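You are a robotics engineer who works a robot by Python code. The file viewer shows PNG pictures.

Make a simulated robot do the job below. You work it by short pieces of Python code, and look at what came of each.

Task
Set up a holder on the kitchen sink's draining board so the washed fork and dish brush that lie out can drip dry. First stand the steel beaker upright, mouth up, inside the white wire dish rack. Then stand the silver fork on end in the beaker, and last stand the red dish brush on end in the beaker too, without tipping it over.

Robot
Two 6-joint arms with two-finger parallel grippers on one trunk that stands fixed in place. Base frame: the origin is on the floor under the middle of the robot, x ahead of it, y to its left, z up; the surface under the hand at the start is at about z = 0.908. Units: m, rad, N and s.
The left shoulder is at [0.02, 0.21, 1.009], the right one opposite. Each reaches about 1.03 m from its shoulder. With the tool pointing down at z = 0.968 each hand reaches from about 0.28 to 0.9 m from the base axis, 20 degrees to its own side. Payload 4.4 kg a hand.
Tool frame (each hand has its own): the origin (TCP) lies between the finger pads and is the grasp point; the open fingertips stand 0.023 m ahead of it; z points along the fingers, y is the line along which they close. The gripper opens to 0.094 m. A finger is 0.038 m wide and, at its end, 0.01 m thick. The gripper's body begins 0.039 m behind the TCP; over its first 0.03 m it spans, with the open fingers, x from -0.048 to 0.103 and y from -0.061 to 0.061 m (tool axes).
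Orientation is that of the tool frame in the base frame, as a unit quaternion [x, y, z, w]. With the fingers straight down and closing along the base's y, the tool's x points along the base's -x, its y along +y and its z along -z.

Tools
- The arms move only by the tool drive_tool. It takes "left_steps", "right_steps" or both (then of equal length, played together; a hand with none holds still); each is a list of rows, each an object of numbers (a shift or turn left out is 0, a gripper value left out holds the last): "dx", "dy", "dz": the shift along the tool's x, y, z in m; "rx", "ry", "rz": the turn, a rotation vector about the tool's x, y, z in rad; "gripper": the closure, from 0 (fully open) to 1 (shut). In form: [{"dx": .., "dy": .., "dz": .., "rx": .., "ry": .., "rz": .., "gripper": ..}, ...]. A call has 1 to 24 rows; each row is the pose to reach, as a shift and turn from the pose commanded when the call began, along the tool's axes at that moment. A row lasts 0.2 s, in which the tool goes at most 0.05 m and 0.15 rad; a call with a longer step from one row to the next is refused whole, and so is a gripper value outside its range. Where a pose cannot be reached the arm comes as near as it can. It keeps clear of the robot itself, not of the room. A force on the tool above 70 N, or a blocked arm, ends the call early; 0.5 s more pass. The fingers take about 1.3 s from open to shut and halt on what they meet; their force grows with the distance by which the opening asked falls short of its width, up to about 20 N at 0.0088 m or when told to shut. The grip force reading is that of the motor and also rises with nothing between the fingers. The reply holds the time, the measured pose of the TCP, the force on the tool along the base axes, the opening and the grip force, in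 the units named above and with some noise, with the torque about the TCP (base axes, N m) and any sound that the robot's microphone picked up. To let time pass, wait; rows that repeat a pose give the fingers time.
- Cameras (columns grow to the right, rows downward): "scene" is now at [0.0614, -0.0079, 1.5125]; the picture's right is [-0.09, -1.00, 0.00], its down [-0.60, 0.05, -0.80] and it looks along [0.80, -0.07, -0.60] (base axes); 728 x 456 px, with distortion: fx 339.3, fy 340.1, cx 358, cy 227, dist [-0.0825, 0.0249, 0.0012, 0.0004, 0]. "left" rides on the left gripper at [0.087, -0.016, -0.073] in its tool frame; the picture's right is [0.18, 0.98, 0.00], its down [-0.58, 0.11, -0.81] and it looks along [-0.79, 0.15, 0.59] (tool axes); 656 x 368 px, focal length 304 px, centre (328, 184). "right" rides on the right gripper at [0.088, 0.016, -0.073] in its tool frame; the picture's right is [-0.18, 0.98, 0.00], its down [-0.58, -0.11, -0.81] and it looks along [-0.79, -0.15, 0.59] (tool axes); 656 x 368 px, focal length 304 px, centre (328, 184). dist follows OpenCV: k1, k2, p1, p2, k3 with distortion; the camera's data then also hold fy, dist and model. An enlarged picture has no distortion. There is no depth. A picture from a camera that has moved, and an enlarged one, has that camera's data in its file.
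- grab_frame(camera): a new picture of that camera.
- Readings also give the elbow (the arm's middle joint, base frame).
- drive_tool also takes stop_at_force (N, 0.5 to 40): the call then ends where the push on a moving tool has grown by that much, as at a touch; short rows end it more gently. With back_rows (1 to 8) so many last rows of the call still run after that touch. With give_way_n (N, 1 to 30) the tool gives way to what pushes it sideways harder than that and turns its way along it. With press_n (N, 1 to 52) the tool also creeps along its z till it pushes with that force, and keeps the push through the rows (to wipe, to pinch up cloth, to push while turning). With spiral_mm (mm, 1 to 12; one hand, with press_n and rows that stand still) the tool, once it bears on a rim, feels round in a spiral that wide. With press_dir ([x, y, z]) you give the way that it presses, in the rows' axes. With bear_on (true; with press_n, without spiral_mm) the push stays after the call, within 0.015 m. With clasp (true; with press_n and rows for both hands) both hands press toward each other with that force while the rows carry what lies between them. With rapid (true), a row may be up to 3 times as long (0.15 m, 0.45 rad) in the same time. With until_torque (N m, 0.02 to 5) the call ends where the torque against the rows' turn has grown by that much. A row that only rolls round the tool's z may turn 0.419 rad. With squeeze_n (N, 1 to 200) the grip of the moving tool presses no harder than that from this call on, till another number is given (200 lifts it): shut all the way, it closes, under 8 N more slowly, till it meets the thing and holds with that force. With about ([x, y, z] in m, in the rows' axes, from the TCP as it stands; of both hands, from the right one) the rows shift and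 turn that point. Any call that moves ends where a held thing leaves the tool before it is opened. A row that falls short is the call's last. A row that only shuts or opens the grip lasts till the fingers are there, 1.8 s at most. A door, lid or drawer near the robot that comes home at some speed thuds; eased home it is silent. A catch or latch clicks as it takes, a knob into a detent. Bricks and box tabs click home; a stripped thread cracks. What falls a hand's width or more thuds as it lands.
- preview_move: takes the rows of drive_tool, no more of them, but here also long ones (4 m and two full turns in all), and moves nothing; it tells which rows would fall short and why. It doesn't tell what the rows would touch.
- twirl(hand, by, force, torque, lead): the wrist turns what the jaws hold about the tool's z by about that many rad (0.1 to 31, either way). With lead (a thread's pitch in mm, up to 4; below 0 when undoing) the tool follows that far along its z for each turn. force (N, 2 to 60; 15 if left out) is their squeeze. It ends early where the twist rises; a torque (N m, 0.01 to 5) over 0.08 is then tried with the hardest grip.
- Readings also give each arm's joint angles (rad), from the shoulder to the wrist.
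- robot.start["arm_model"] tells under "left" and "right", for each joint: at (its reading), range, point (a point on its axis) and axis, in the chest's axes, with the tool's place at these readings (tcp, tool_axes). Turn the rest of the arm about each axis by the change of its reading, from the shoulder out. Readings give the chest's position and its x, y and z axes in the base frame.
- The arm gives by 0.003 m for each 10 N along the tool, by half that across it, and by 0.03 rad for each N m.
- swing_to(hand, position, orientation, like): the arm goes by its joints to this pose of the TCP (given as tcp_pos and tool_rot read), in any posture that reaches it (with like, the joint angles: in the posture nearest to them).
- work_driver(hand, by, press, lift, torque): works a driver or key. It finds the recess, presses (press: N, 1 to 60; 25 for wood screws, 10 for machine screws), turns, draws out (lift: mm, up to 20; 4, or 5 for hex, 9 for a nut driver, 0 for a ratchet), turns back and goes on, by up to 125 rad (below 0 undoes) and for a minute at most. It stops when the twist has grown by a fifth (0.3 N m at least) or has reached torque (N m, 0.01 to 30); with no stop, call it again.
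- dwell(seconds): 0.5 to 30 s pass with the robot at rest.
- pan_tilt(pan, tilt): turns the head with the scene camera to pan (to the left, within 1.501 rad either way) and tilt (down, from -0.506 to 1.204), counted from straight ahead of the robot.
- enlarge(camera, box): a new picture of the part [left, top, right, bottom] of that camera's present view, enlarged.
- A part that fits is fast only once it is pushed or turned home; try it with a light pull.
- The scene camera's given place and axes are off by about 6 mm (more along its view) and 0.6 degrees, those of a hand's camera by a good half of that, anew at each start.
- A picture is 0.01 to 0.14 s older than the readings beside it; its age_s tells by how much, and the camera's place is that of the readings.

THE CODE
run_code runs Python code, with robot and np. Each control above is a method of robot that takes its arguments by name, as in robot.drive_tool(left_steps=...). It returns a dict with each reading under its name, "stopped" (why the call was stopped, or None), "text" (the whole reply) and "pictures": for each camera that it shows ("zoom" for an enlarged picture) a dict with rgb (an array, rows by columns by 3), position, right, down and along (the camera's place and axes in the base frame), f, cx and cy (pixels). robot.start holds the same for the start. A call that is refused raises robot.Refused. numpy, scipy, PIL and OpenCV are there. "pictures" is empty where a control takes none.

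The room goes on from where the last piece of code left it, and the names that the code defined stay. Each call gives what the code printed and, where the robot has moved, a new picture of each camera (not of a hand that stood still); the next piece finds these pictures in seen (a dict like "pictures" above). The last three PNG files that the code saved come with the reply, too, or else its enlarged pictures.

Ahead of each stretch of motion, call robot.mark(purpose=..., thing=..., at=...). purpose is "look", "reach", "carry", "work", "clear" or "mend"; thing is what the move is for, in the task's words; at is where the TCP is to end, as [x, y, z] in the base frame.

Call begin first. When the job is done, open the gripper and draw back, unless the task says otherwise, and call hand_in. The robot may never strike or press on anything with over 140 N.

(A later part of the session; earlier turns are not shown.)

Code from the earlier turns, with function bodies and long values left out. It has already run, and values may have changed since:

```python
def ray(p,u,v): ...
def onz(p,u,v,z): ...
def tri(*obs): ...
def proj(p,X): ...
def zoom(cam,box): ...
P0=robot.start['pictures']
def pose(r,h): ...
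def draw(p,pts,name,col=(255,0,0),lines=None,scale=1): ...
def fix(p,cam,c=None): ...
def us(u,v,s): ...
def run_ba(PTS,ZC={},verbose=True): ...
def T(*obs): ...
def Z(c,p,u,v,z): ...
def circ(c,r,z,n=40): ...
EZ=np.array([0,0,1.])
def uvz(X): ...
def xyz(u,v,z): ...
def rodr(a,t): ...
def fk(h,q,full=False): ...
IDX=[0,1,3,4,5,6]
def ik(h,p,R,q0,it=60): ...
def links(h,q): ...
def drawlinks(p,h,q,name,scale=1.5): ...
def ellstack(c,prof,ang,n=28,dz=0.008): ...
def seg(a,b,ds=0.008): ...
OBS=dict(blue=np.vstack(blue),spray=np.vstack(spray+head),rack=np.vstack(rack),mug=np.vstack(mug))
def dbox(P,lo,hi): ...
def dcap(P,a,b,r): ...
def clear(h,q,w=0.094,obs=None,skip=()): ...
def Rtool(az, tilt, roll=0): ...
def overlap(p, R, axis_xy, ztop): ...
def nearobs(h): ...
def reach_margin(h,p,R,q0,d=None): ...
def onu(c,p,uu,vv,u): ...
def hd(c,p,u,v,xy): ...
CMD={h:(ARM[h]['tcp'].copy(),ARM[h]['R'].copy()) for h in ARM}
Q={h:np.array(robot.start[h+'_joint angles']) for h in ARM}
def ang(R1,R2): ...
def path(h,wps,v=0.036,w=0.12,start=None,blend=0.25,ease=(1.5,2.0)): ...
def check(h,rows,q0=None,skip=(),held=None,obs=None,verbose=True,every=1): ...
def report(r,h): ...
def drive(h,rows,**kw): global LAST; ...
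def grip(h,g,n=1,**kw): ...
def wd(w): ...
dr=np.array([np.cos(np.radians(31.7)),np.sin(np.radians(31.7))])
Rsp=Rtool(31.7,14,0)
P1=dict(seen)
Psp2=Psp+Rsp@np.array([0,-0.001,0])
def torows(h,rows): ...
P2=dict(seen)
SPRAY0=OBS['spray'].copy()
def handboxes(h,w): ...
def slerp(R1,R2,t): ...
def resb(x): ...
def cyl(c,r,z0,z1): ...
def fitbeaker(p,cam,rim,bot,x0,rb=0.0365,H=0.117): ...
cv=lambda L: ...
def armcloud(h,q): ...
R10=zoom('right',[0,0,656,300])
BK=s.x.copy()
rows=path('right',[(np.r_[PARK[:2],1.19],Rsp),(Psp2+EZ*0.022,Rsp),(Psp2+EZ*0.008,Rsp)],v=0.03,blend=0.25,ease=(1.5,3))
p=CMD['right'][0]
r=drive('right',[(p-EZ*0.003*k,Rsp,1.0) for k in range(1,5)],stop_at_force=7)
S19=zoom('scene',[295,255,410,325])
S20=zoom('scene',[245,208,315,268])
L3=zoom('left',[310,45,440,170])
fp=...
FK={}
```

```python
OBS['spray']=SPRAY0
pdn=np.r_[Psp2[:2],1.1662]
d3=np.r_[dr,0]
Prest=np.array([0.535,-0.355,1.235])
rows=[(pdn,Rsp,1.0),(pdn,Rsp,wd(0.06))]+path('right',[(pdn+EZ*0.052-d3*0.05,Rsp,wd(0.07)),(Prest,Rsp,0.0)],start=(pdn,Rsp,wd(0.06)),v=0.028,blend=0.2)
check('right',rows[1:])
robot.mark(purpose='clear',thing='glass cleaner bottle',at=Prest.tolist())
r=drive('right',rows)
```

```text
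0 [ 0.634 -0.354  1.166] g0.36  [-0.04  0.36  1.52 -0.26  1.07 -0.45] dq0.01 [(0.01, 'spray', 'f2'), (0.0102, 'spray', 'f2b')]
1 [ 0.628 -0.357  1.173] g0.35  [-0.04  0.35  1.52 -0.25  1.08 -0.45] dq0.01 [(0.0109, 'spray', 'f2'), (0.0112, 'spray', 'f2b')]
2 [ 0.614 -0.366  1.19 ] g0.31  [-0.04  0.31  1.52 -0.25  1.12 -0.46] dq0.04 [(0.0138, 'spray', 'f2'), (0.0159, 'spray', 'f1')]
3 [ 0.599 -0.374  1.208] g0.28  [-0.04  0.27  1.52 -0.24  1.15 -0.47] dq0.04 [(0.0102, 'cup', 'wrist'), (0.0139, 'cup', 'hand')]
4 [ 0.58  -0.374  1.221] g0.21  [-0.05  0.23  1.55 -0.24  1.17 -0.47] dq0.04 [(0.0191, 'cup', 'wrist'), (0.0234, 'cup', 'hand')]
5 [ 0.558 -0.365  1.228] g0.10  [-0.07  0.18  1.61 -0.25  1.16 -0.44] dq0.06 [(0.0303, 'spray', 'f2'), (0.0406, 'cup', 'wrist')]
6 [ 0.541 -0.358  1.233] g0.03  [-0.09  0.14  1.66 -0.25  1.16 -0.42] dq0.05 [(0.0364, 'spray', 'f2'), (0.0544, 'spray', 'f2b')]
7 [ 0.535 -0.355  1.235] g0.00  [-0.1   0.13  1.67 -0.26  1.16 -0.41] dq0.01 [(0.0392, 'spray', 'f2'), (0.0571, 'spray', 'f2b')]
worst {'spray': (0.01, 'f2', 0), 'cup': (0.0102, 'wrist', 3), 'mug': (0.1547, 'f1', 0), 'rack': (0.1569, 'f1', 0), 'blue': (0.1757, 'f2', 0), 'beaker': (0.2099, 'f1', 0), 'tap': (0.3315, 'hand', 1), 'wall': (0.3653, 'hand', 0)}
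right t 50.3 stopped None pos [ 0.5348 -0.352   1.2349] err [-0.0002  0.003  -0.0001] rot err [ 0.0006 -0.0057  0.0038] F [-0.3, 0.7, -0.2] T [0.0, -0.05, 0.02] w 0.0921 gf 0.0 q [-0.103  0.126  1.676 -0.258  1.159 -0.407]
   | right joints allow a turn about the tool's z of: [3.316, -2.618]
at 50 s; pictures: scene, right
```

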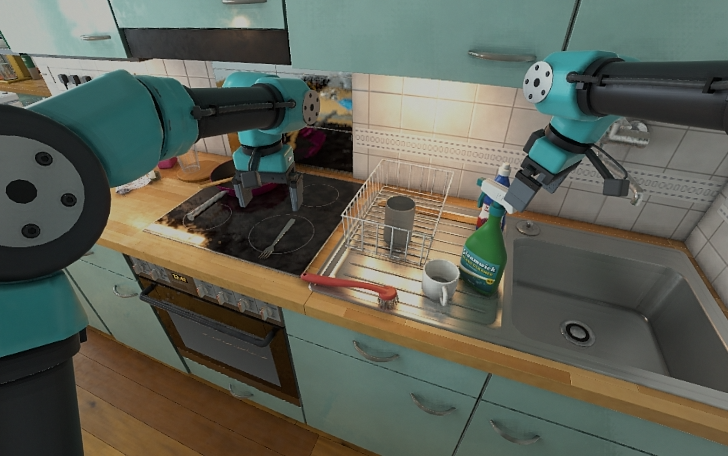

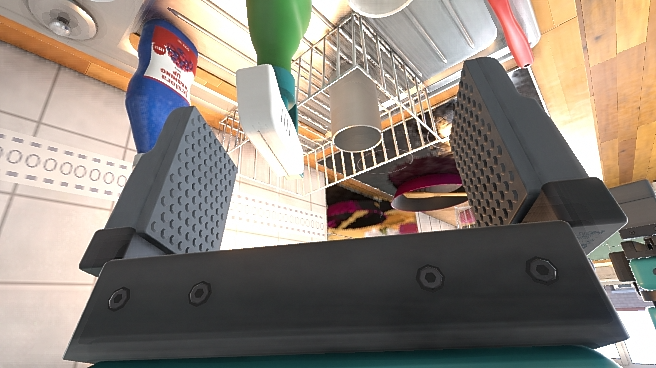

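```python
P9=dict(seen)
R13=zoom('right',[310,55,410,165]); S21=zoom('scene',[370,185,430,260])
draw(fix(R13,'right'),None,'a.png',lines=[circ(BK,0.04,BK[2]),circ(BK,0.04,0.919)],scale=1.5)
draw(fix(S21,'scene'),None,'b.png',lines=[circ(BK,0.04,BK[2]),circ(BK,0.04,0.919)],scale=1.5)
OBS['right']=armcloud('right',Q['right'])
OBS['pan']=np.vstack([seg(Z('scene',P0['scene'],190,217,0.97),Z('scene',P0['scene'],222,194,0.96)),circ(Z('scene',P0['scene'],255,180,0.955),0.135,0.955)]); print(OBS['pan'][[0,-45]],Z('scene',P0['scene'],255,180,0.955))
Fend=np.array([0.941,0.118,0.915]); Fbul=np.array([0.8018,0.1738,0.915]); fd=(Fend-Fbul)/np.linalg.norm(Fend-Fbul); AZf=np.degrees(np.arctan2(fd[1],fd[0])); print(AZf)
Rf=Rtool(AZf,0,0); Pf=Fbul-fd*0.006+EZ*0.0215
qf,e=ik('left',Pf,Rf,Q['left']); print('grasp',qf[IDX],e,clear('left',qf,w=0.05)[:3])
endT=Rf.T@(Fend-Pf); print(endT)
def forkpose(az,lean,lift=0,gap=0.0):
    R=Rtool(az,90-lean,180); f=np.array([np.cos(np.radians(az)),np.sin(np.radians(az)),0])
    e=np.r_[BK[:2],0.9225]+f*(0.0345-gap-0.115*np.tan(np.radians(lean)))+EZ*lift
    return e-R@endT,R
for az in (-20,-35,-50,-65,-80):
    p,R=forkpose(az,9)
    for seed in ([-0.7,0.8,0,1.4,-1.5,1,-1.5],[-0.7,0.8,0,1.4,1.5,1,1.5],[-0.7,0.8,0,1.4,-2.3,1,-1],[-0.7,0.8,0,1.4,0.5,-1,2.8],[-0.7,0.8,0,1.4,-0.5,-1,-2.8]):
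        q,e=ik('left',p,R,seed)
        if e<1e-3: print(az,q[IDX].round(2),clear('left',q,w=0.04)[:3])
```

```text
[[0.9027 0.4101 0.97  ]
 [1.0147 0.3647 0.9621]] [1.1396 0.261  0.955 ]
-21.843976922437534
grasp [-0.171   1.022   1.0592 -0.3791  1.1506 -0.0383] 5.201023442648977e-07 [(0.1196, 'rack', 'wrist'), (0.1312, 'rack', 'fore'), (0.1378, 'rack', 'body')]
[-0.156   0.      0.0215]
-20 [-0.57  1.07  1.08  0.76 -0.41  2.16] [(0.0086, 'beaker', 'body'), (0.0204, 'beaker', 'f1'), (0.0208, 'beaker', 'f2')]
-35 [-0.37  1.06  1.11  2.56  0.29  0.2 ] [(0.0086, 'beaker', 'body'), (0.0204, 'beaker', 'f1'), (0.0208, 'beaker', 'f2')]
-35 [-0.54  1.05  1.22  0.03 -0.35  2.82] [(0.0086, 'beaker', 'body'), (0.0204, 'beaker', 'f1'), (0.0208, 'beaker', 'f2')]
-50 [-0.4   1.07  0.95  1.57  0.37  1.16] [(0.0086, 'beaker', 'body'), (0.0204, 'beaker', 'f1'), (0.0207, 'beaker', 'f2')]
-50 [-0.4   1.07  0.95  1.57  0.37  1.16] [(0.0086, 'beaker', 'body'), (0.0204, 'beaker', 'f1'), (0.0207, 'beaker', 'f2')]
-50 [-0.47  1.05  1.31 -0.75 -0.46 -2.83] [(0.0086, 'beaker', 'body'), (0.0204, 'beaker', 'f1'), (0.0207, 'beaker', 'f2')]
-65 [-0.38  1.13  0.82  1.27  0.64  1.41] [(0.0087, 'beaker', 'body'), (0.0204, 'beaker', 'f1'), (0.0207, 'beaker', 'f2')]
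-65 [-0.38  1.13  0.82  1.27  0.64  1.41] [(0.0087, 'beaker', 'body'), (0.0204, 'beaker', 'f1'), (0.0207, 'beaker', 'f2')]
-65 [-0.38  1.08  1.25 -1.33 -0.64 -2.4 ] [(0.0087, 'beaker', 'body'), (0.0204, 'beaker', 'f1'), (0.0207, 'beaker', 'f2')]
-80 [-0.36  1.22  0.59  1.13  0.97  1.55] [(0.0087, 'beaker', 'body'), (0.0205, 'beaker', 'f1'), (0.0207, 'beaker', 'f2')]
-80 [-0.36  1.22  0.59  1.13  0.97  1.55] [(0.0087, 'beaker', 'body'), (0.0205, 'beaker', 'f1'), (0.0207, 'beaker', 'f2')]
-80 [-0.31  1.17  1.05 -1.73 -0.89 -2.1 ] [(0.0081, 'rack', 'wrist'), (0.0087, 'beaker', 'body'), (0.0162, 'rack', 'fore')]
at 50 s; pictures: a.png, b.png
```

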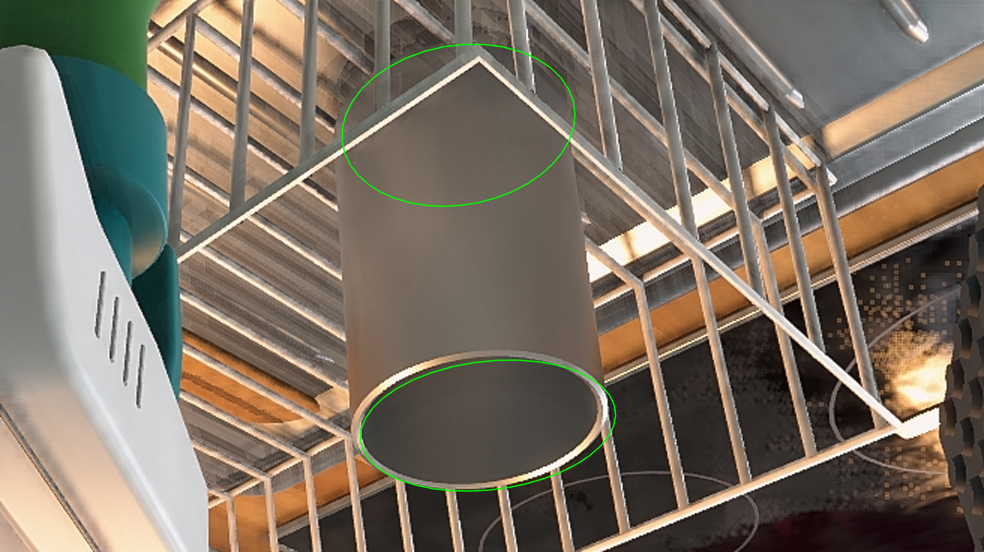

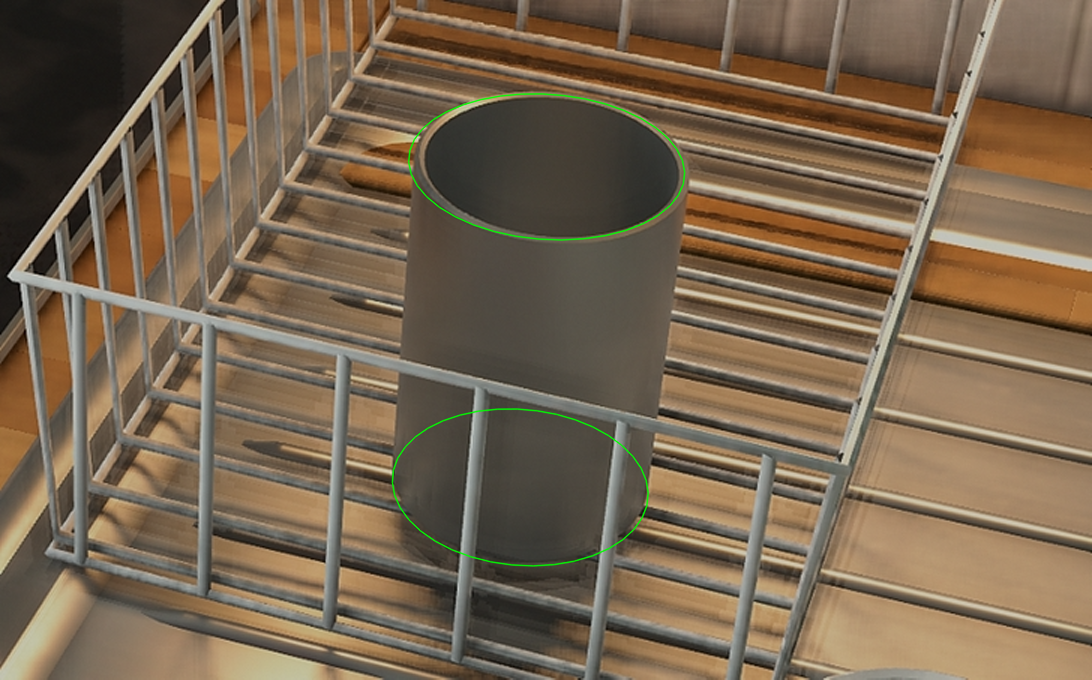

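```python
BK=np.array([0.8127,-0.1846,1.038]); OBS['beaker']=cyl(BK,0.04,0.92,BK[2])
Pf=Fbul-fd*0.011; Pf[2]=0.913+0.023
rows=path('left',[(Pf+EZ*0.085-fd*0.02,Rf,wd(0.05)),(Pf+EZ*0.03,Rf,wd(0.046))],v=0.04,blend=0.3,ease=(2,2.5))
check('left',rows,every=3)
robot.mark(purpose='reach',thing='silver fork',at=Pf.tolist())
r=drive('left',rows)
P10=dict(r['pictures'])
L4=zoom('left',[200,10,480,230])
draw(fix(L4,'left'),list(FK.values()),'a.png',scale=2)
```

```text
0 [0.643 0.114 1.179] g0.02  [-0.43  0.57  1.39 -0.33  1.35  0.28] dq0.01 [(0.1776, 'cup', 'wrist'), (0.1813, 'cup', 'hand')]
3 [0.704 0.147 1.105] g0.23  [-0.31  0.7   1.3  -0.35  1.27  0.13] dq0.05 [(0.1506, 'cup', 'wrist'), (0.1527, 'cup', 'hand')]
6 [0.767 0.179 1.023] g0.46  [-0.21  0.88  1.13 -0.36  1.23 -0.02] dq0.06 [(0.1527, 'rack', 'body'), (0.1553, 'rack', 'rail')]
9 [0.792 0.178 0.966] g0.51  [-0.18  0.99  1.06 -0.37  1.19 -0.04] dq0.01 [(0.1391, 'rack', 'body'), (0.1402, 'rack', 'wrist')]
worst {'cup': (0.1506, 'wrist', 3), 'rack': (0.1391, 'body', 9), 'right': (0.2863, 'wrist', 0), 'beaker': (0.2317, 'wrist', 9), 'spray': (0.3645, 'wrist', 2), 'mug': (0.3323, 'wrist', 9), 'pan': (0.1699, 'body', 9), 'wall': (0.4342, 'wrist', 9), 'blue': (0.5108, 'wrist', 9), 'tap': (0.7248, 'wrist', 1)}
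left t 52.9 stopped None pos [0.7911 0.1778 0.9667] err [-0.0005 -0.0001  0.0007] rot err [ 0.0032 -0.0047  0.0029] F [0.3, 0.3, -0.3] T [0.0, -0.03, -0.03] w 0.0454 gf 0.1 q [-0.183  0.983  1.065 -0.377  1.183 -0.037]
   | left joints allow a turn about the tool's z of: [2.967, -2.967]
at 53 s; pictures: scene, left, a.png
```

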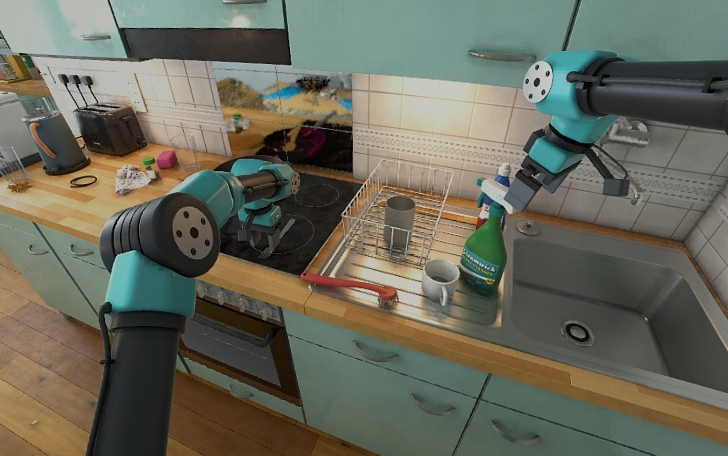

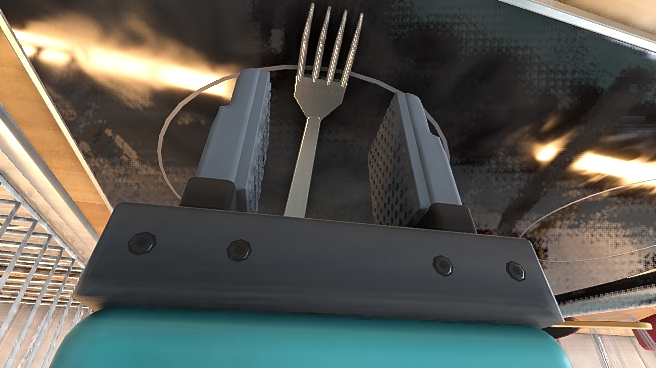

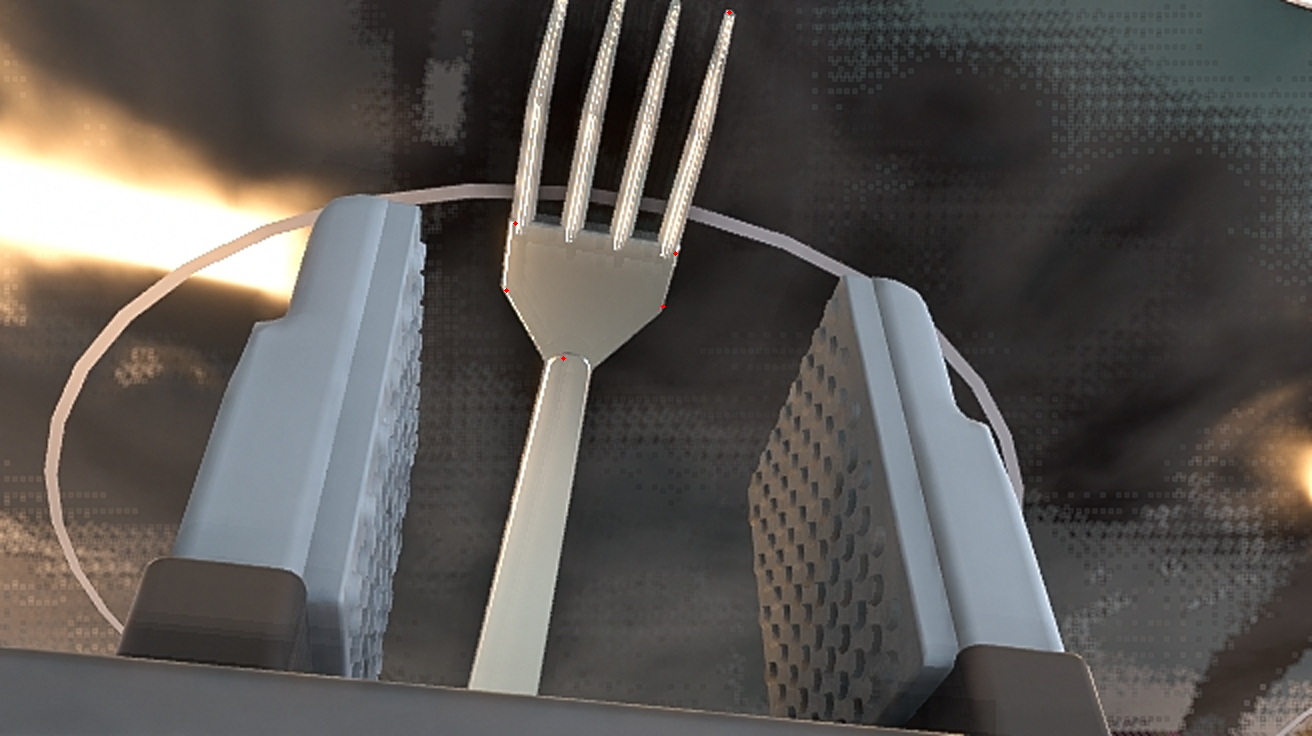

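```python
p=CMD['left'][0]
zs=[0.961,0.956,0.951,0.946,0.942,0.939,0.937,0.9355,0.934,0.9325,0.931]
r=drive('left',[(np.r_[Pf[:2],z],Rf,wd(0.04)) for z in zs],stop_at_force=3)
```

```text
left t 55.1 stopped stopped in row 8 (left hand): the force on the tool changed by as much as was asked; the commanded pose now lies on the row's line, as far along as the tool got pos [0.7912 0.1762 0.9385] err [0. 0. 0.] rot err [-0. -0.  0.] F [-0.1, -0.5, 0.5] T [0.0, 0.03, 0.01] w 0.0404 gf 0.1 q [-0.173  1.004  1.093 -0.386  1.133 -0.026]
   | left joints allow a turn about the tool's z of: [2.967, -2.967]
   | stopped in row 8 (left hand): the force on the tool changed by as much as was asked; the commanded pose now lies on the row's line, as far along as the tool got
at 55 s; pictures: scene, left
```

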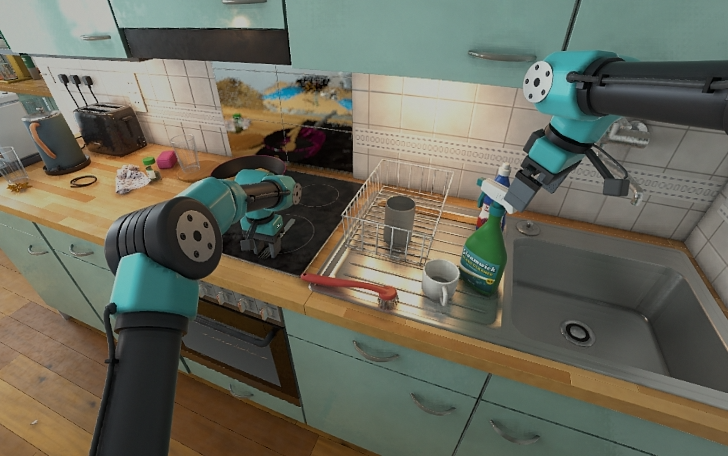

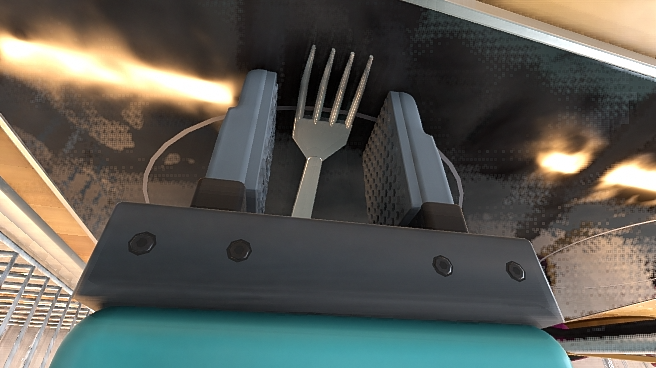

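```python
CMD['left']=(np.r_[Pf[:2],0.9380],Rf)
pg=np.r_[Pf[:2],0.9372]
r=drive('left',[(pg,Rf,wd(0.04)),(pg,Rf,1.0),(pg,Rf,1.0)])
L5=zoom('left',[220,20,460,220])
```

```text
left t 56.1 stopped None pos [0.7911 0.176  0.9384] err [-0.0005 -0.0019  0.0012] rot err [ 0.0012 -0.0043  0.0049] F [0.9, -1.5, 2.3] T [-0.08, 0.0, 0.0] w 0.023 gf 19.9 q [-0.171  1.005  1.093 -0.384  1.134 -0.026]
   | left joints allow a turn about the tool's z of: [2.967, -2.967]
at 56 s; pictures: scene, left, 090_zoom.png
```

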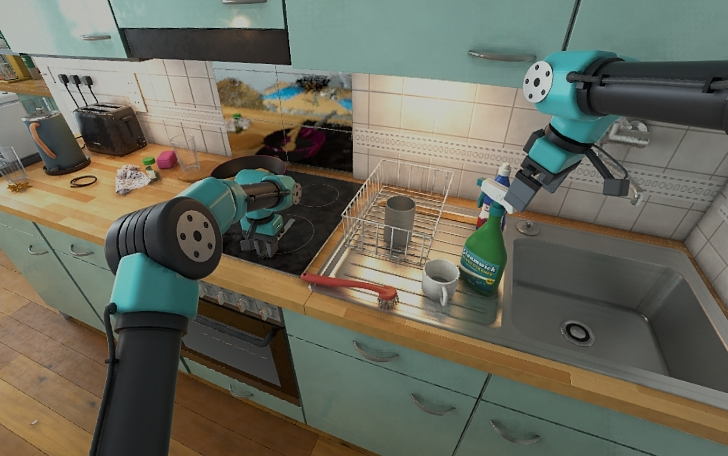

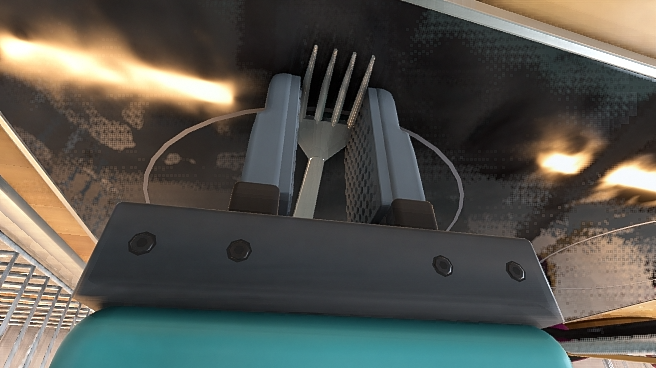

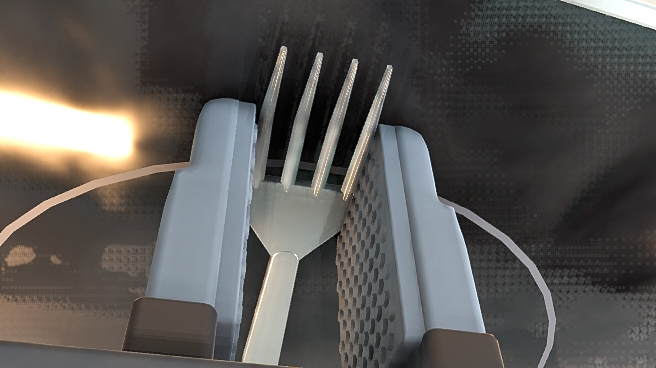

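```python
endT=np.array([-0.161,0,0.0218])
AZp,LEAN=-62,10
Pfp,Rfp=forkpose(AZp,LEAN,gap=0.002)
ff=np.array([np.cos(np.radians(AZp)),np.sin(np.radians(AZp)),0])
Pfa=np.r_[BK[:2],1.056]-Rfp@endT
robot.mark(purpose='carry',thing='silver fork into the beaker',at=Pfp.tolist())
r=drive('left',path('left',[(pg+EZ*0.05,Rf)],v=0.022,ease=(2,0.5)))
heldF=np.vstack([seg([-0.161,y,0.0218],[0.035,y,0.02],0.005) for y in(-0.009,0,0.009)])
qa,e=ik('left',Pfa,Rfp,[-0.4,1.1,0,0.8,1.27,0.64,1.41]); print(qa,e)
def jwps(h,q0,q1,n,bump=None):
    out=[]
    for k in range(1,n+1):
        t=k/n; p,R=fk(h,np.array(q0)*(1-t)+np.array(q1)*t); out.append([p,R])
    return out
p0=CMD['left'][0]; q0,_=ik('left',p0,Rf,Q['left'])
wp=jwps('left',q0,qa,6)
for w_ in wp: print(w_[0],w_[0]+w_[1]@endT, uvz(w_[0]+w_[1]@endT))
```

```text
left t 57.3 stopped None pos [0.7912 0.1773 0.9884] err [-0.0004 -0.0006  0.0012] rot err [ 0.0012 -0.0043  0.0029] F [-0.4, 0.2, -0.1] T [0.02, 0.0, 0.01] w 0.0231 gf 20.1 q [-0.194  0.97   1.033 -0.37   1.227 -0.044]
   | left joints allow a turn about the tool's z of: [2.967, -2.967]
[-0.4662  1.0009  0.      0.7333  0.9535  0.6122  1.8235] 4.835751204894114e-06
[0.803  0.1075 1.004 ] [0.9653 0.1012 0.9979] [0.8216 0.5167 0.9979]
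[0.8126 0.0376 1.0316] [0.9672 0.0843 1.0142] [0.8308 0.5024 1.0142]
[ 0.8192 -0.0291  1.0689] [0.9488 0.0531 1.0157] [0.8281 0.4663 1.0157]
[ 0.8221 -0.0903  1.1142] [ 0.9139 -0.0028  1.0125] [0.8214 0.4007 1.0125]
[ 0.821  -0.1443  1.1649] [ 0.8668 -0.085   1.0208] [0.8154 0.3061 1.0208]
[ 0.8157 -0.1903  1.2183] [ 0.8127 -0.1846  1.056 ] [0.8108 0.1929 1.056 ]
at 57 s; pictures: scene, left
```

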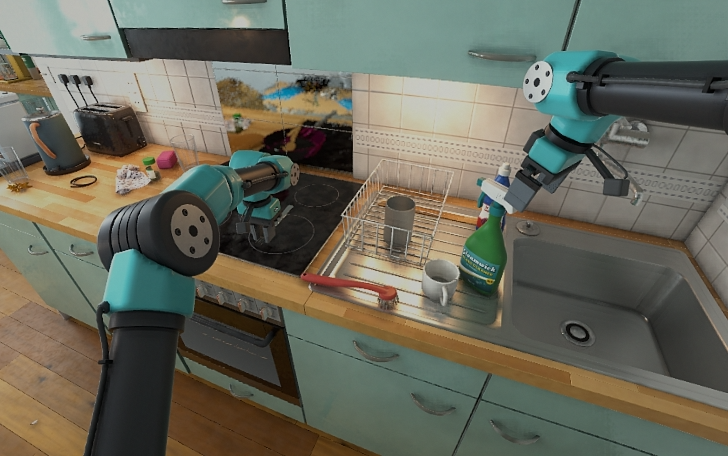

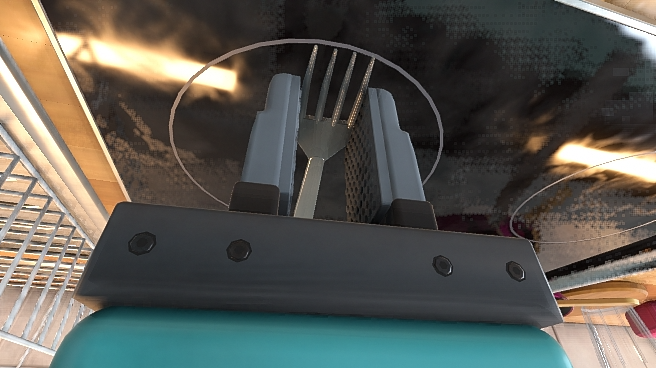

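```python
ez=[1.035,1.07,1.08,1.078,1.07,1.056]
wp2=[]
for (p,R),z in zip(wp,ez):
    wp2.append((p+EZ*(z-(p+R@endT)[2]),R))
rows=path('left',wp2,v=0.036,w=0.13,blend=0.25,ease=(1,3))
print(len(rows)); q=check('left',rows,held=heldF,every=2)
rowsI=path('left',[(Pfp+EZ*0.012,Rfp)],start=(Pfa,Rfp,1.0),v=0.02)
check('left',rowsI,q0=q,held=heldF)
print(robot.preview_move(left_steps=torows('left',rows[::2]+[rows[-1],rowsI[-1]]))['text'])
```

```text
24
0 [0.793 0.168 0.995] g1.00  [-0.2   0.97  1.01 -0.33  1.23 -0.01] dq0.04 [(0.103, 'pan', 'held'), (0.1386, 'rack', 'body')]
2 [0.8   0.128 1.026] g1.00  [-0.24  0.96  0.94 -0.2   1.23  0.17] dq0.09 [(0.1133, 'pan', 'held'), (0.1217, 'rack', 'rail')]
4 [0.806 0.088 1.054] g1.00  [-0.27  0.96  0.89 -0.08  1.2   0.36] dq0.09 [(0.0962, 'rack', 'f2'), (0.0992, 'rack', 'held')]
6 [0.811 0.049 1.08 ] g1.00  [-0.3   0.96  0.84  0.04  1.16  0.55] dq0.10 [(0.0671, 'rack', 'f2'), (0.0684, 'rack', 'held')]
8 [0.815 0.011 1.106] g1.00  [-0.33  0.97  0.79  0.15  1.12  0.75] dq0.10 [(0.0674, 'rack', 'f1'), (0.0704, 'rack', 'held')]
10 [ 0.819 -0.026  1.131] g1.00  [-0.35  0.97  0.76  0.25  1.06  0.95] dq0.10 [(0.0658, 'cup', 'wrist'), (0.0755, 'cup', 'fore')]
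12 [ 0.821 -0.059  1.156] g1.00  [-0.38  0.98  0.72  0.36  1.01  1.14] dq0.10 [(0.0568, 'cup', 'wrist'), (0.0663, 'cup', 'fore')]
14 [ 0.822 -0.092  1.18 ] g1.00  [-0.4   0.98  0.7   0.45  0.93  1.33] dq0.09 [(0.0514, 'cup', 'wrist'), (0.0606, 'cup', 'fore')]
16 [ 0.822 -0.121  1.199] g1.00  [-0.43  0.99  0.68  0.56  0.86  1.5 ] dq0.08 [(0.0326, 'cup', 'cam'), (0.0442, 'cup', 'brk')]
18 [ 0.82  -0.148  1.213] g1.00  [-0.45  0.99  0.69  0.67  0.77  1.66] dq0.07 [(0.016, 'cup', 'cam'), (0.0286, 'cup', 'brk')]
20 [ 0.818 -0.173  1.217] g1.00  [-0.46  1.    0.71  0.83  0.68  1.76] dq0.08 [(0.0187, 'beaker', 'held'), (0.0198, 'cup', 'cam')]
22 [ 0.816 -0.188  1.218] g1.00  [-0.47  1.    0.73  0.94  0.62  1.82] dq0.04 [(0.0259, 'cup', 'cam'), (0.0323, 'beaker', 'held')]
23 [ 0.816 -0.19   1.218] g1.00  [-0.47  1.    0.73  0.95  0.61  1.82] dq0.01 [(0.0268, 'cup', 'cam'), (0.0359, 'beaker', 'held')]
worst {'pan': (0.103, 'held', 0), 'rack': (0.0476, 'held', 17), 'cup': (0.016, 'cam', 18), 'beaker': (0.0187, 'held', 20), 'right': (0.2581, 'wrist', 23), 'mug': (0.1815, 'held', 23), 'spray': (0.1574, 'rail', 23), 'wall': (0.2769, 'held', 23), 'blue': (0.2469, 'held', 23), 'tap': (0.5293, 'hand', 23)}
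0 [ 0.816 -0.191  1.212] g1.00  [-0.46  1.    0.74  0.97  0.61  1.8 ] dq0.02 [(0.0331, 'beaker', 'held'), (0.0334, 'cup', 'cam')]
1 [ 0.817 -0.193  1.194] g1.00  [-0.45  1.01  0.76  1.01  0.6   1.75] dq0.06 [(0.0303, 'beaker', 'held'), (0.0513, 'cup', 'cam')]
2 [ 0.818 -0.194  1.174] g1.00  [-0.44  1.03  0.78  1.06  0.59  1.69] dq0.06 [(0.0273, 'beaker', 'held'), (0.0677, 'cup', 'wrist')]
3 [ 0.819 -0.196  1.155] g1.00  [-0.43  1.04  0.8   1.11  0.58  1.63] dq0.06 [(0.0232, 'beaker', 'held'), (0.0807, 'cup', 'wrist')]
4 [ 0.82  -0.198  1.136] g1.00  [-0.42  1.06  0.81  1.15  0.58  1.57] dq0.06 [(0.019, 'beaker', 'held'), (0.062, 'beaker', 'body')]
5 [ 0.821 -0.199  1.116] g1.00  [-0.41  1.08  0.82  1.2   0.58  1.52] dq0.06 [(0.0142, 'beaker', 'held'), (0.0427, 'beaker', 'body')]
6 [ 0.821 -0.201  1.102] g1.00  [-0.41  1.09  0.83  1.23  0.58  1.48] dq0.04 [(0.0104, 'beaker', 'held'), (0.0284, 'beaker', 'body')]
7 [ 0.821 -0.201  1.097] g1.00  [-0.4   1.1   0.83  1.24  0.58  1.46] dq0.01 [(0.0091, 'beaker', 'held'), (0.0238, 'beaker', 'body')]
worst {'beaker': (0.0091, 'held', 7), 'cup': (0.0334, 'cam', 0), 'rack': (0.0429, 'body', 7), 'spray': (0.1439, 'rail', 7), 'mug': (0.1392, 'body', 7), 'blue': (0.2138, 'f1', 7), 'right': (0.2589, 'wrist', 0), 'wall': (0.2657, 'f2', 7), 'pan': (0.3629, 'wrist', 7), 'tap': (0.5239, 'hand', 4)}
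every row is in reach
at 57 s; pictures: scene
```

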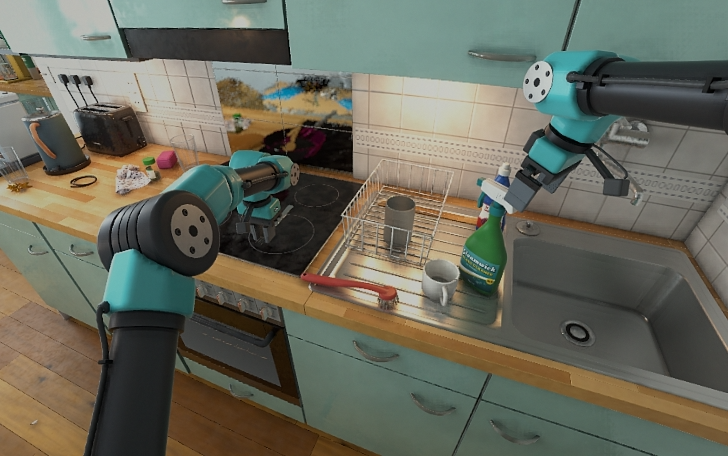

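```python
ez=[1.03,1.06,1.068,1.065,1.059,1.055]
wp2=[(p+EZ*(z-(p+R@endT)[2]),R) for (p,R),z in zip(wp,ez)]
rows=path('left',wp2,v=0.036,w=0.13,blend=0.25,ease=(1,3))
print(len(rows)); q=check('left',rows,held=heldF,verbose=False)
r=drive('left',rows)
P11=dict(r['pictures'])
p,R=pose(r,'left'); E=p+R.apply(endT)
R14=zoom('right',[290,60,440,230]); S22=zoom('scene',[350,110,460,250])
ln=[seg(E,p+R.apply([0,0,0.0218])),circ(BK,0.04,BK[2])]
draw(fix(R14,'right'),[E],'a.png',lines=ln[1:],scale=2); draw(fix(S22,'scene'),[E],'b.png',lines=ln[1:],scale=2)
```

```text
24
worst {'pan': (0.1029, 'held', 0), 'rack': (0.0367, 'held', 17), 'cup': (0.0245, 'cam', 20), 'beaker': (0.0141, 'held', 20), 'right': (0.2583, 'wrist', 23), 'mug': (0.1811, 'held', 23), 'spray': (0.1573, 'rail', 23), 'wall': (0.2769, 'held', 23), 'blue': (0.2468, 'held', 23), 'tap': (0.5293, 'hand', 23)}
left t 62.3 stopped None pos [ 0.816  -0.1904  1.2178] err [ 0.0003 -0.0001  0.0005] rot err [0.0029 0.0006 0.0002] F [-0.3, -0.9, -0.2] T [0.02, 0.02, -0.01] w 0.0231 gf 20.1 q [-0.466  1.002  0.733  0.953  0.611  1.824]
   | left joints allow a turn about the tool's z of: [4.712, -1.047]
at 62 s; pictures: scene, left, a.png, b.png
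```

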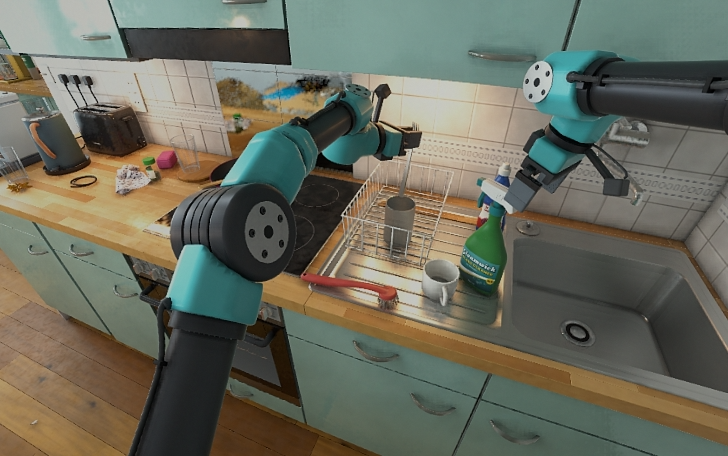

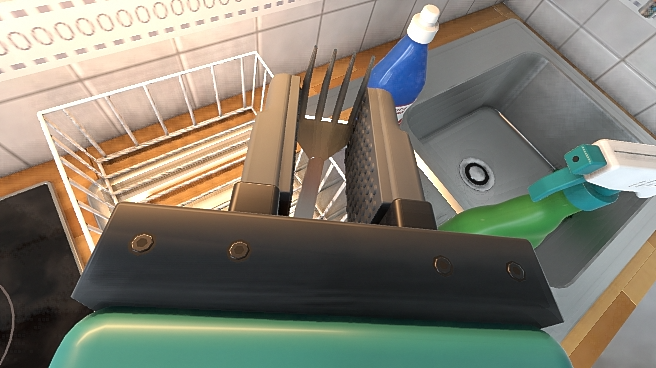

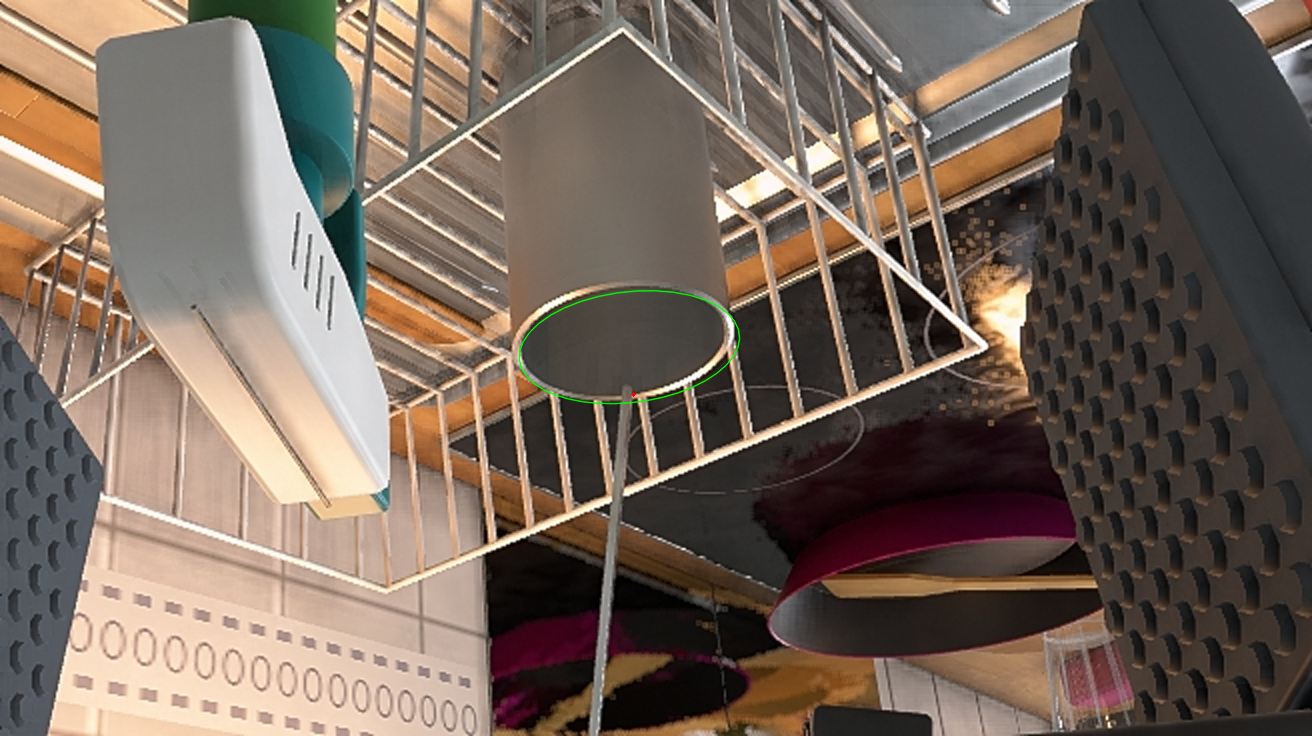

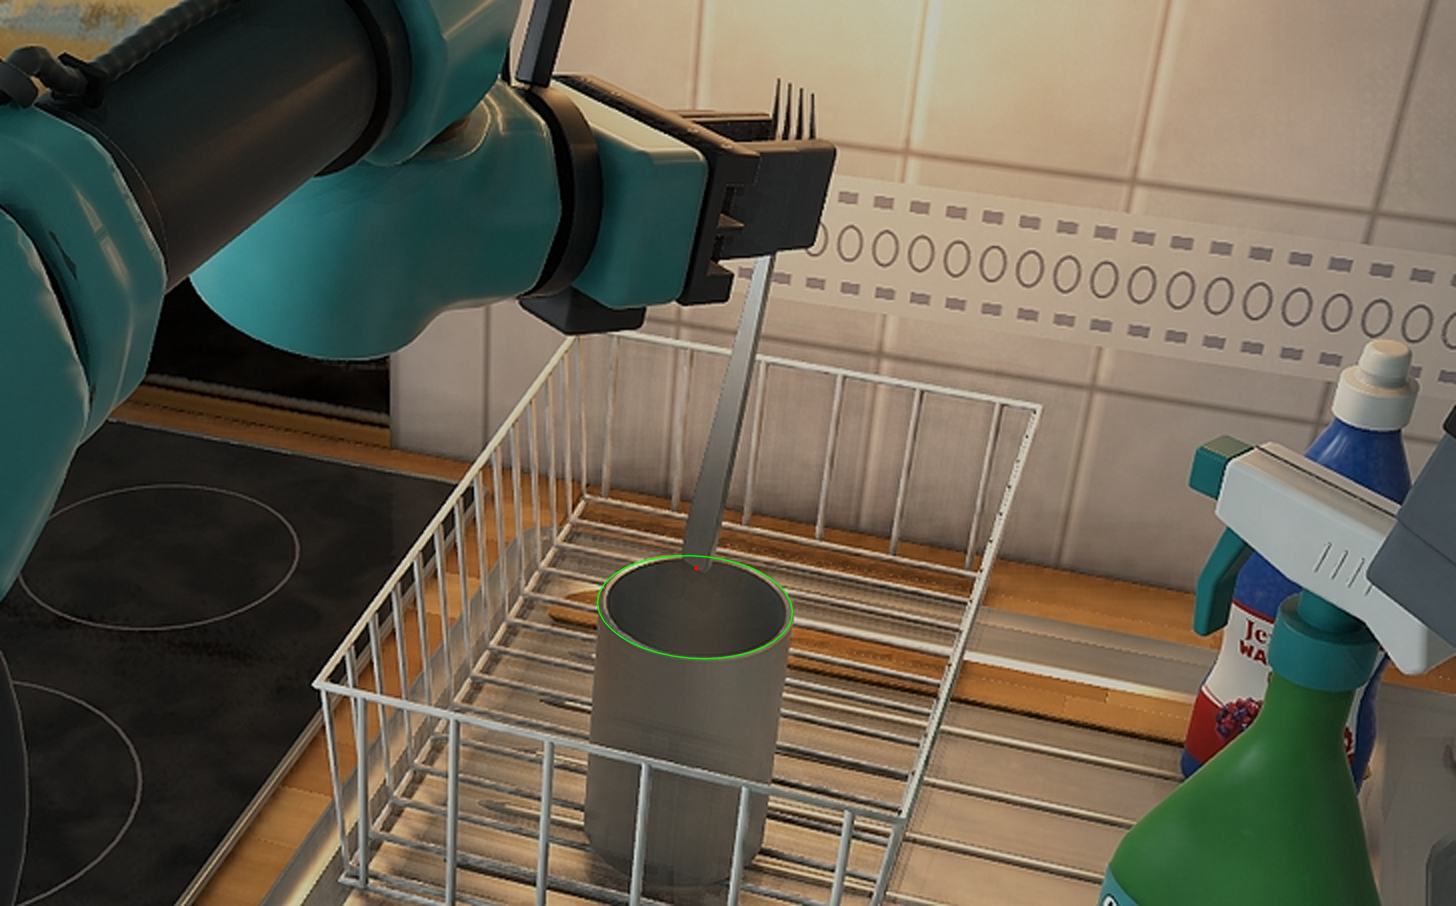

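```python
rowsI=path('left',[(Pfp+EZ*0.014,Rfp)],v=0.022,ease=(1.5,2))
r=drive('left',rowsI)
if not r['stopped']:
    r=drive('left',[(Pfp+EZ*z,Rfp,1.0) for z in (0.010,0.006,0.003,0.0,-0.002,-0.004,-0.006)],stop_at_force=2)
p,R=pose(r,'left'); E=p+R.apply(endT); print('end',E)
R14=zoom('right',[290,60,440,230]); S22=zoom('scene',[360,150,450,260])
ln=[circ(BK,0.04,BK[2])]
draw(fix(R14,'right'),[E],'a.png',lines=ln,scale=2); draw(fix(S22,'scene'),[E],'b.png',lines=ln,scale=2)
```

```text
left t 64.1 stopped None pos [ 0.8216 -0.2027  1.098 ] err [ 0.0001 -0.0016 -0.0008] rot err [ 0.0021 -0.0008  0.0009] F [0.0, 0.0, -1.3] T [-0.01, 0.0, 0.02] w 0.0231 gf 20.3 q [-0.407  1.093  0.834  1.23   0.574  1.47 ]
   | left joints allow a turn about the tool's z of: [4.363, -1.396]
left t 65.9 stopped stopped in row 7 (left hand): the force on the tool changed by as much as was asked; the commanded pose now lies on the row's line, as far along as the tool got pos [ 0.8222 -0.2009  1.0842] err [0. 0. 0.] rot err [0. 0. 0.] F [0.3, -0.4, 0.9] T [0.0, 0.01, -0.02] w 0.0231 gf 19.9 q [-0.396  1.107  0.843  1.264  0.576  1.424]
   | left joints allow a turn about the tool's z of: [4.363, -1.571]
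   | stopped in row 7 (left hand): the force on the tool changed by as much as was asked; the commanded pose now lies on the row's line, as far along as the tool got
end [ 0.8196 -0.1948  0.9219]
at 66 s; pictures: scene, left, a.png, b.png
```

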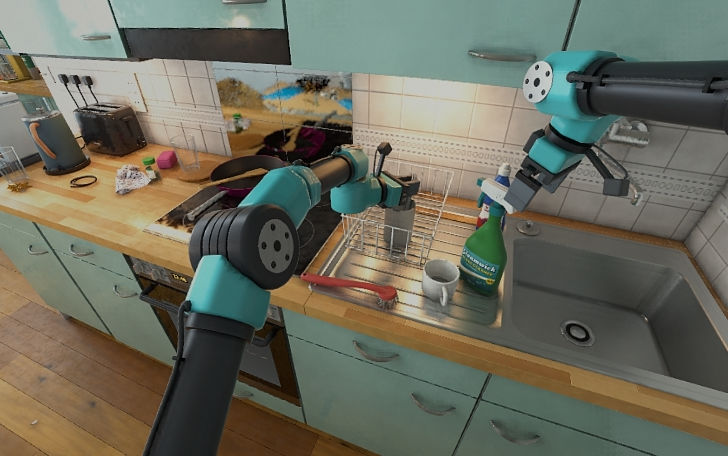

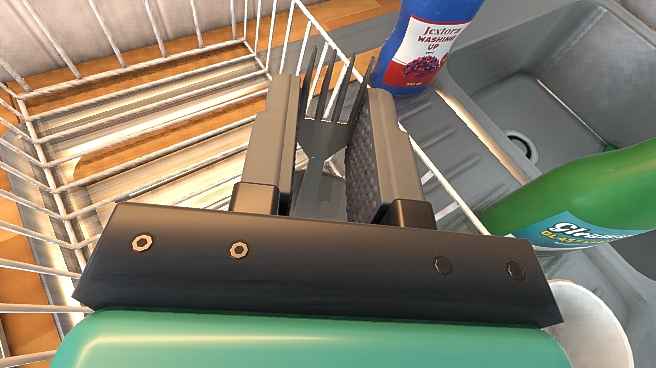

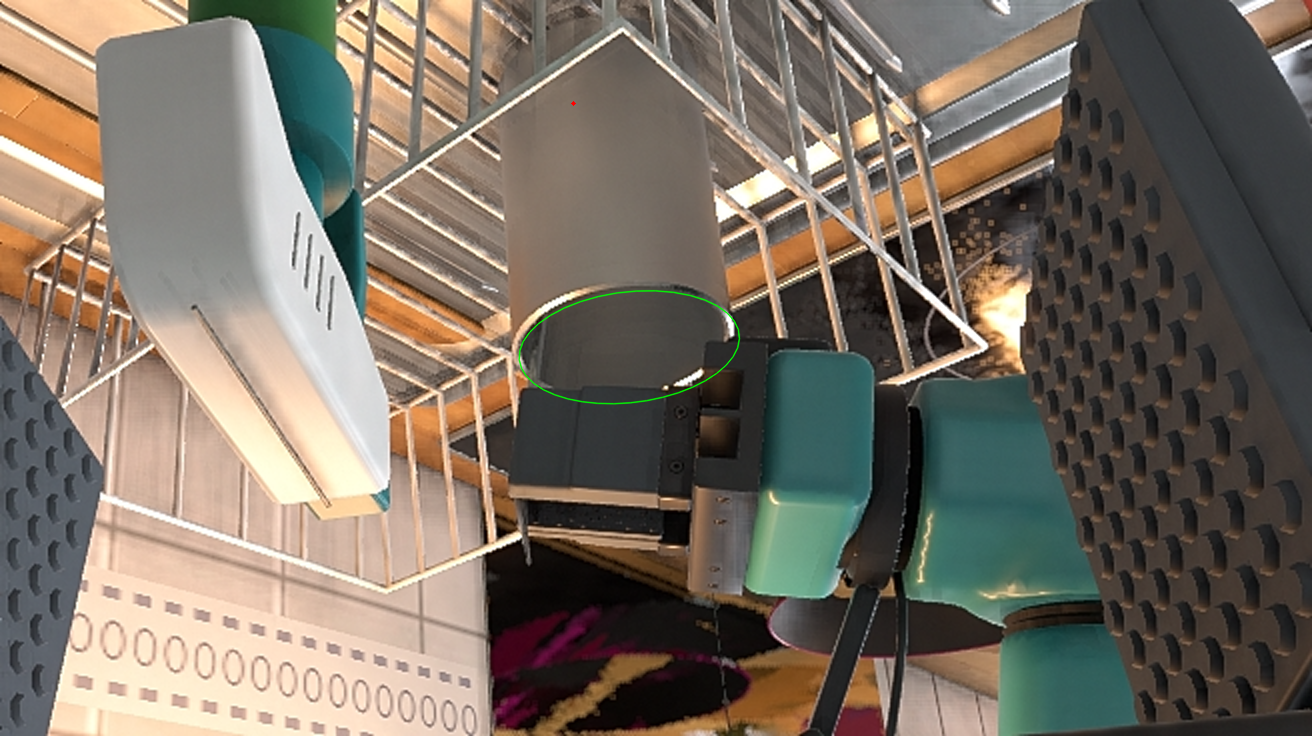

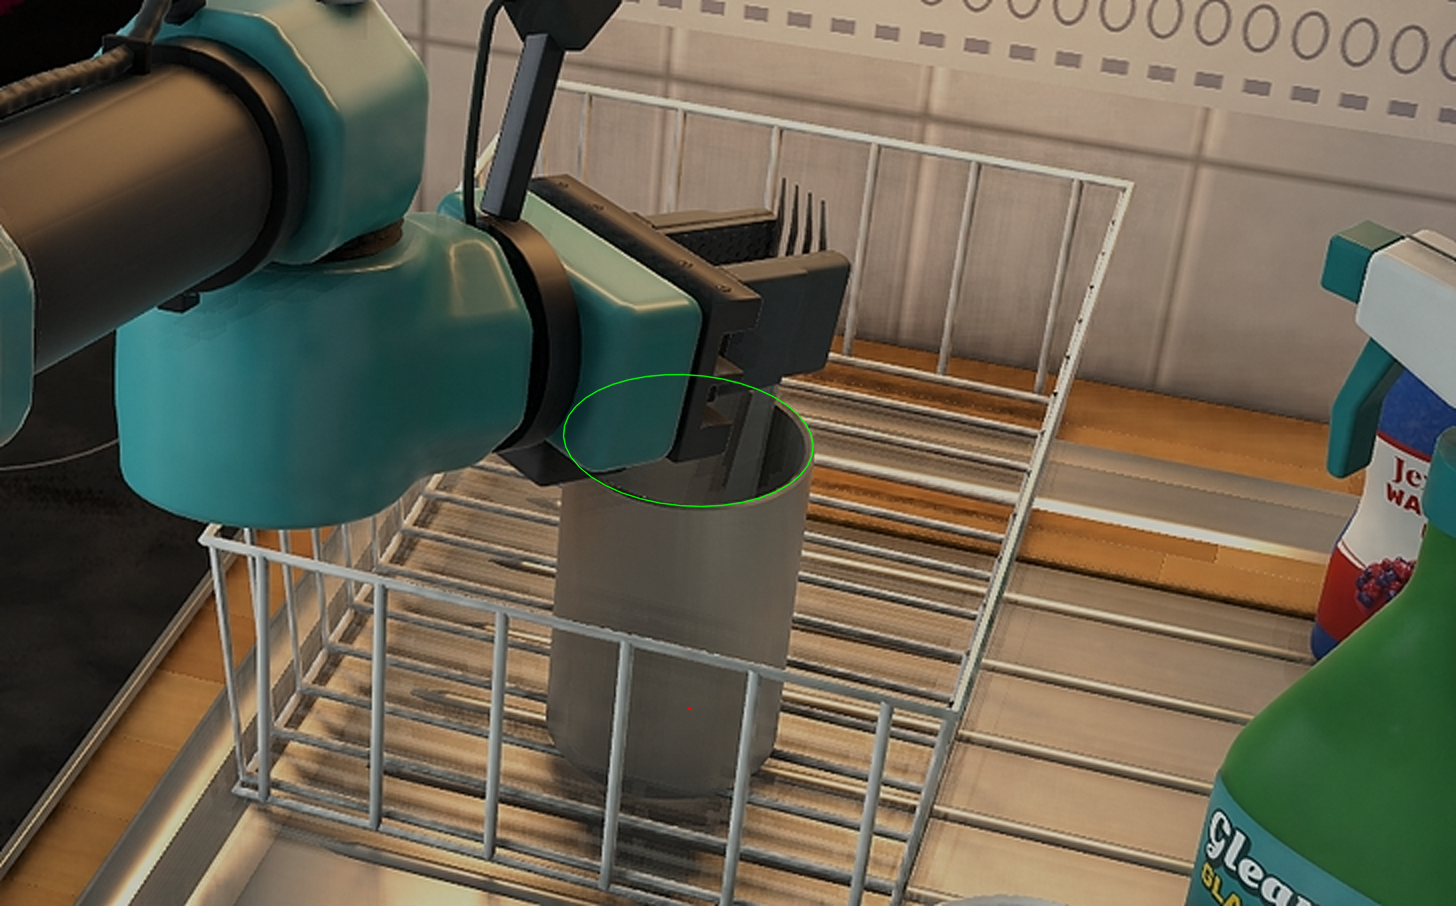

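```python
p0=np.r_[Pfp[:2],1.0838]; CMD['left']=(p0,Rfp)
pback=p0-ff*0.085+EZ*0.03
robot.mark(purpose='clear',thing='silver fork',at=pback.tolist())
rows=[(p0,Rfp,wd(0.04))]+path('left',[(pback,Rfp)],start=(p0,Rfp,wd(0.04)),v=0.03,ease=(2,1))
r=drive('left',rows)
P12=dict(r['pictures'])
R15=zoom('right',[290,60,440,230]); S23=zoom('scene',[360,150,450,260])
draw(fix(R15,'right'),None,'a.png',lines=ln,scale=2); draw(fix(S23,'scene'),None,'b.png',lines=ln,scale=2)
```

```text
left t 67.8 stopped None pos [ 0.7794 -0.1264  1.1153] err [-0.0022 -0.0003  0.0015] rot err [ 0.0015 -0.0019  0.0001] F [0.6, 0.0, 0.1] T [-0.02, 0.03, -0.02] w 0.0402 gf 0.0 q [-0.332  0.904  1.127  1.379  0.613  1.255]
   | left joints allow a turn about the tool's z of: [4.189, -1.745]
at 68 s; pictures: scene, left, a.png, b.png
```

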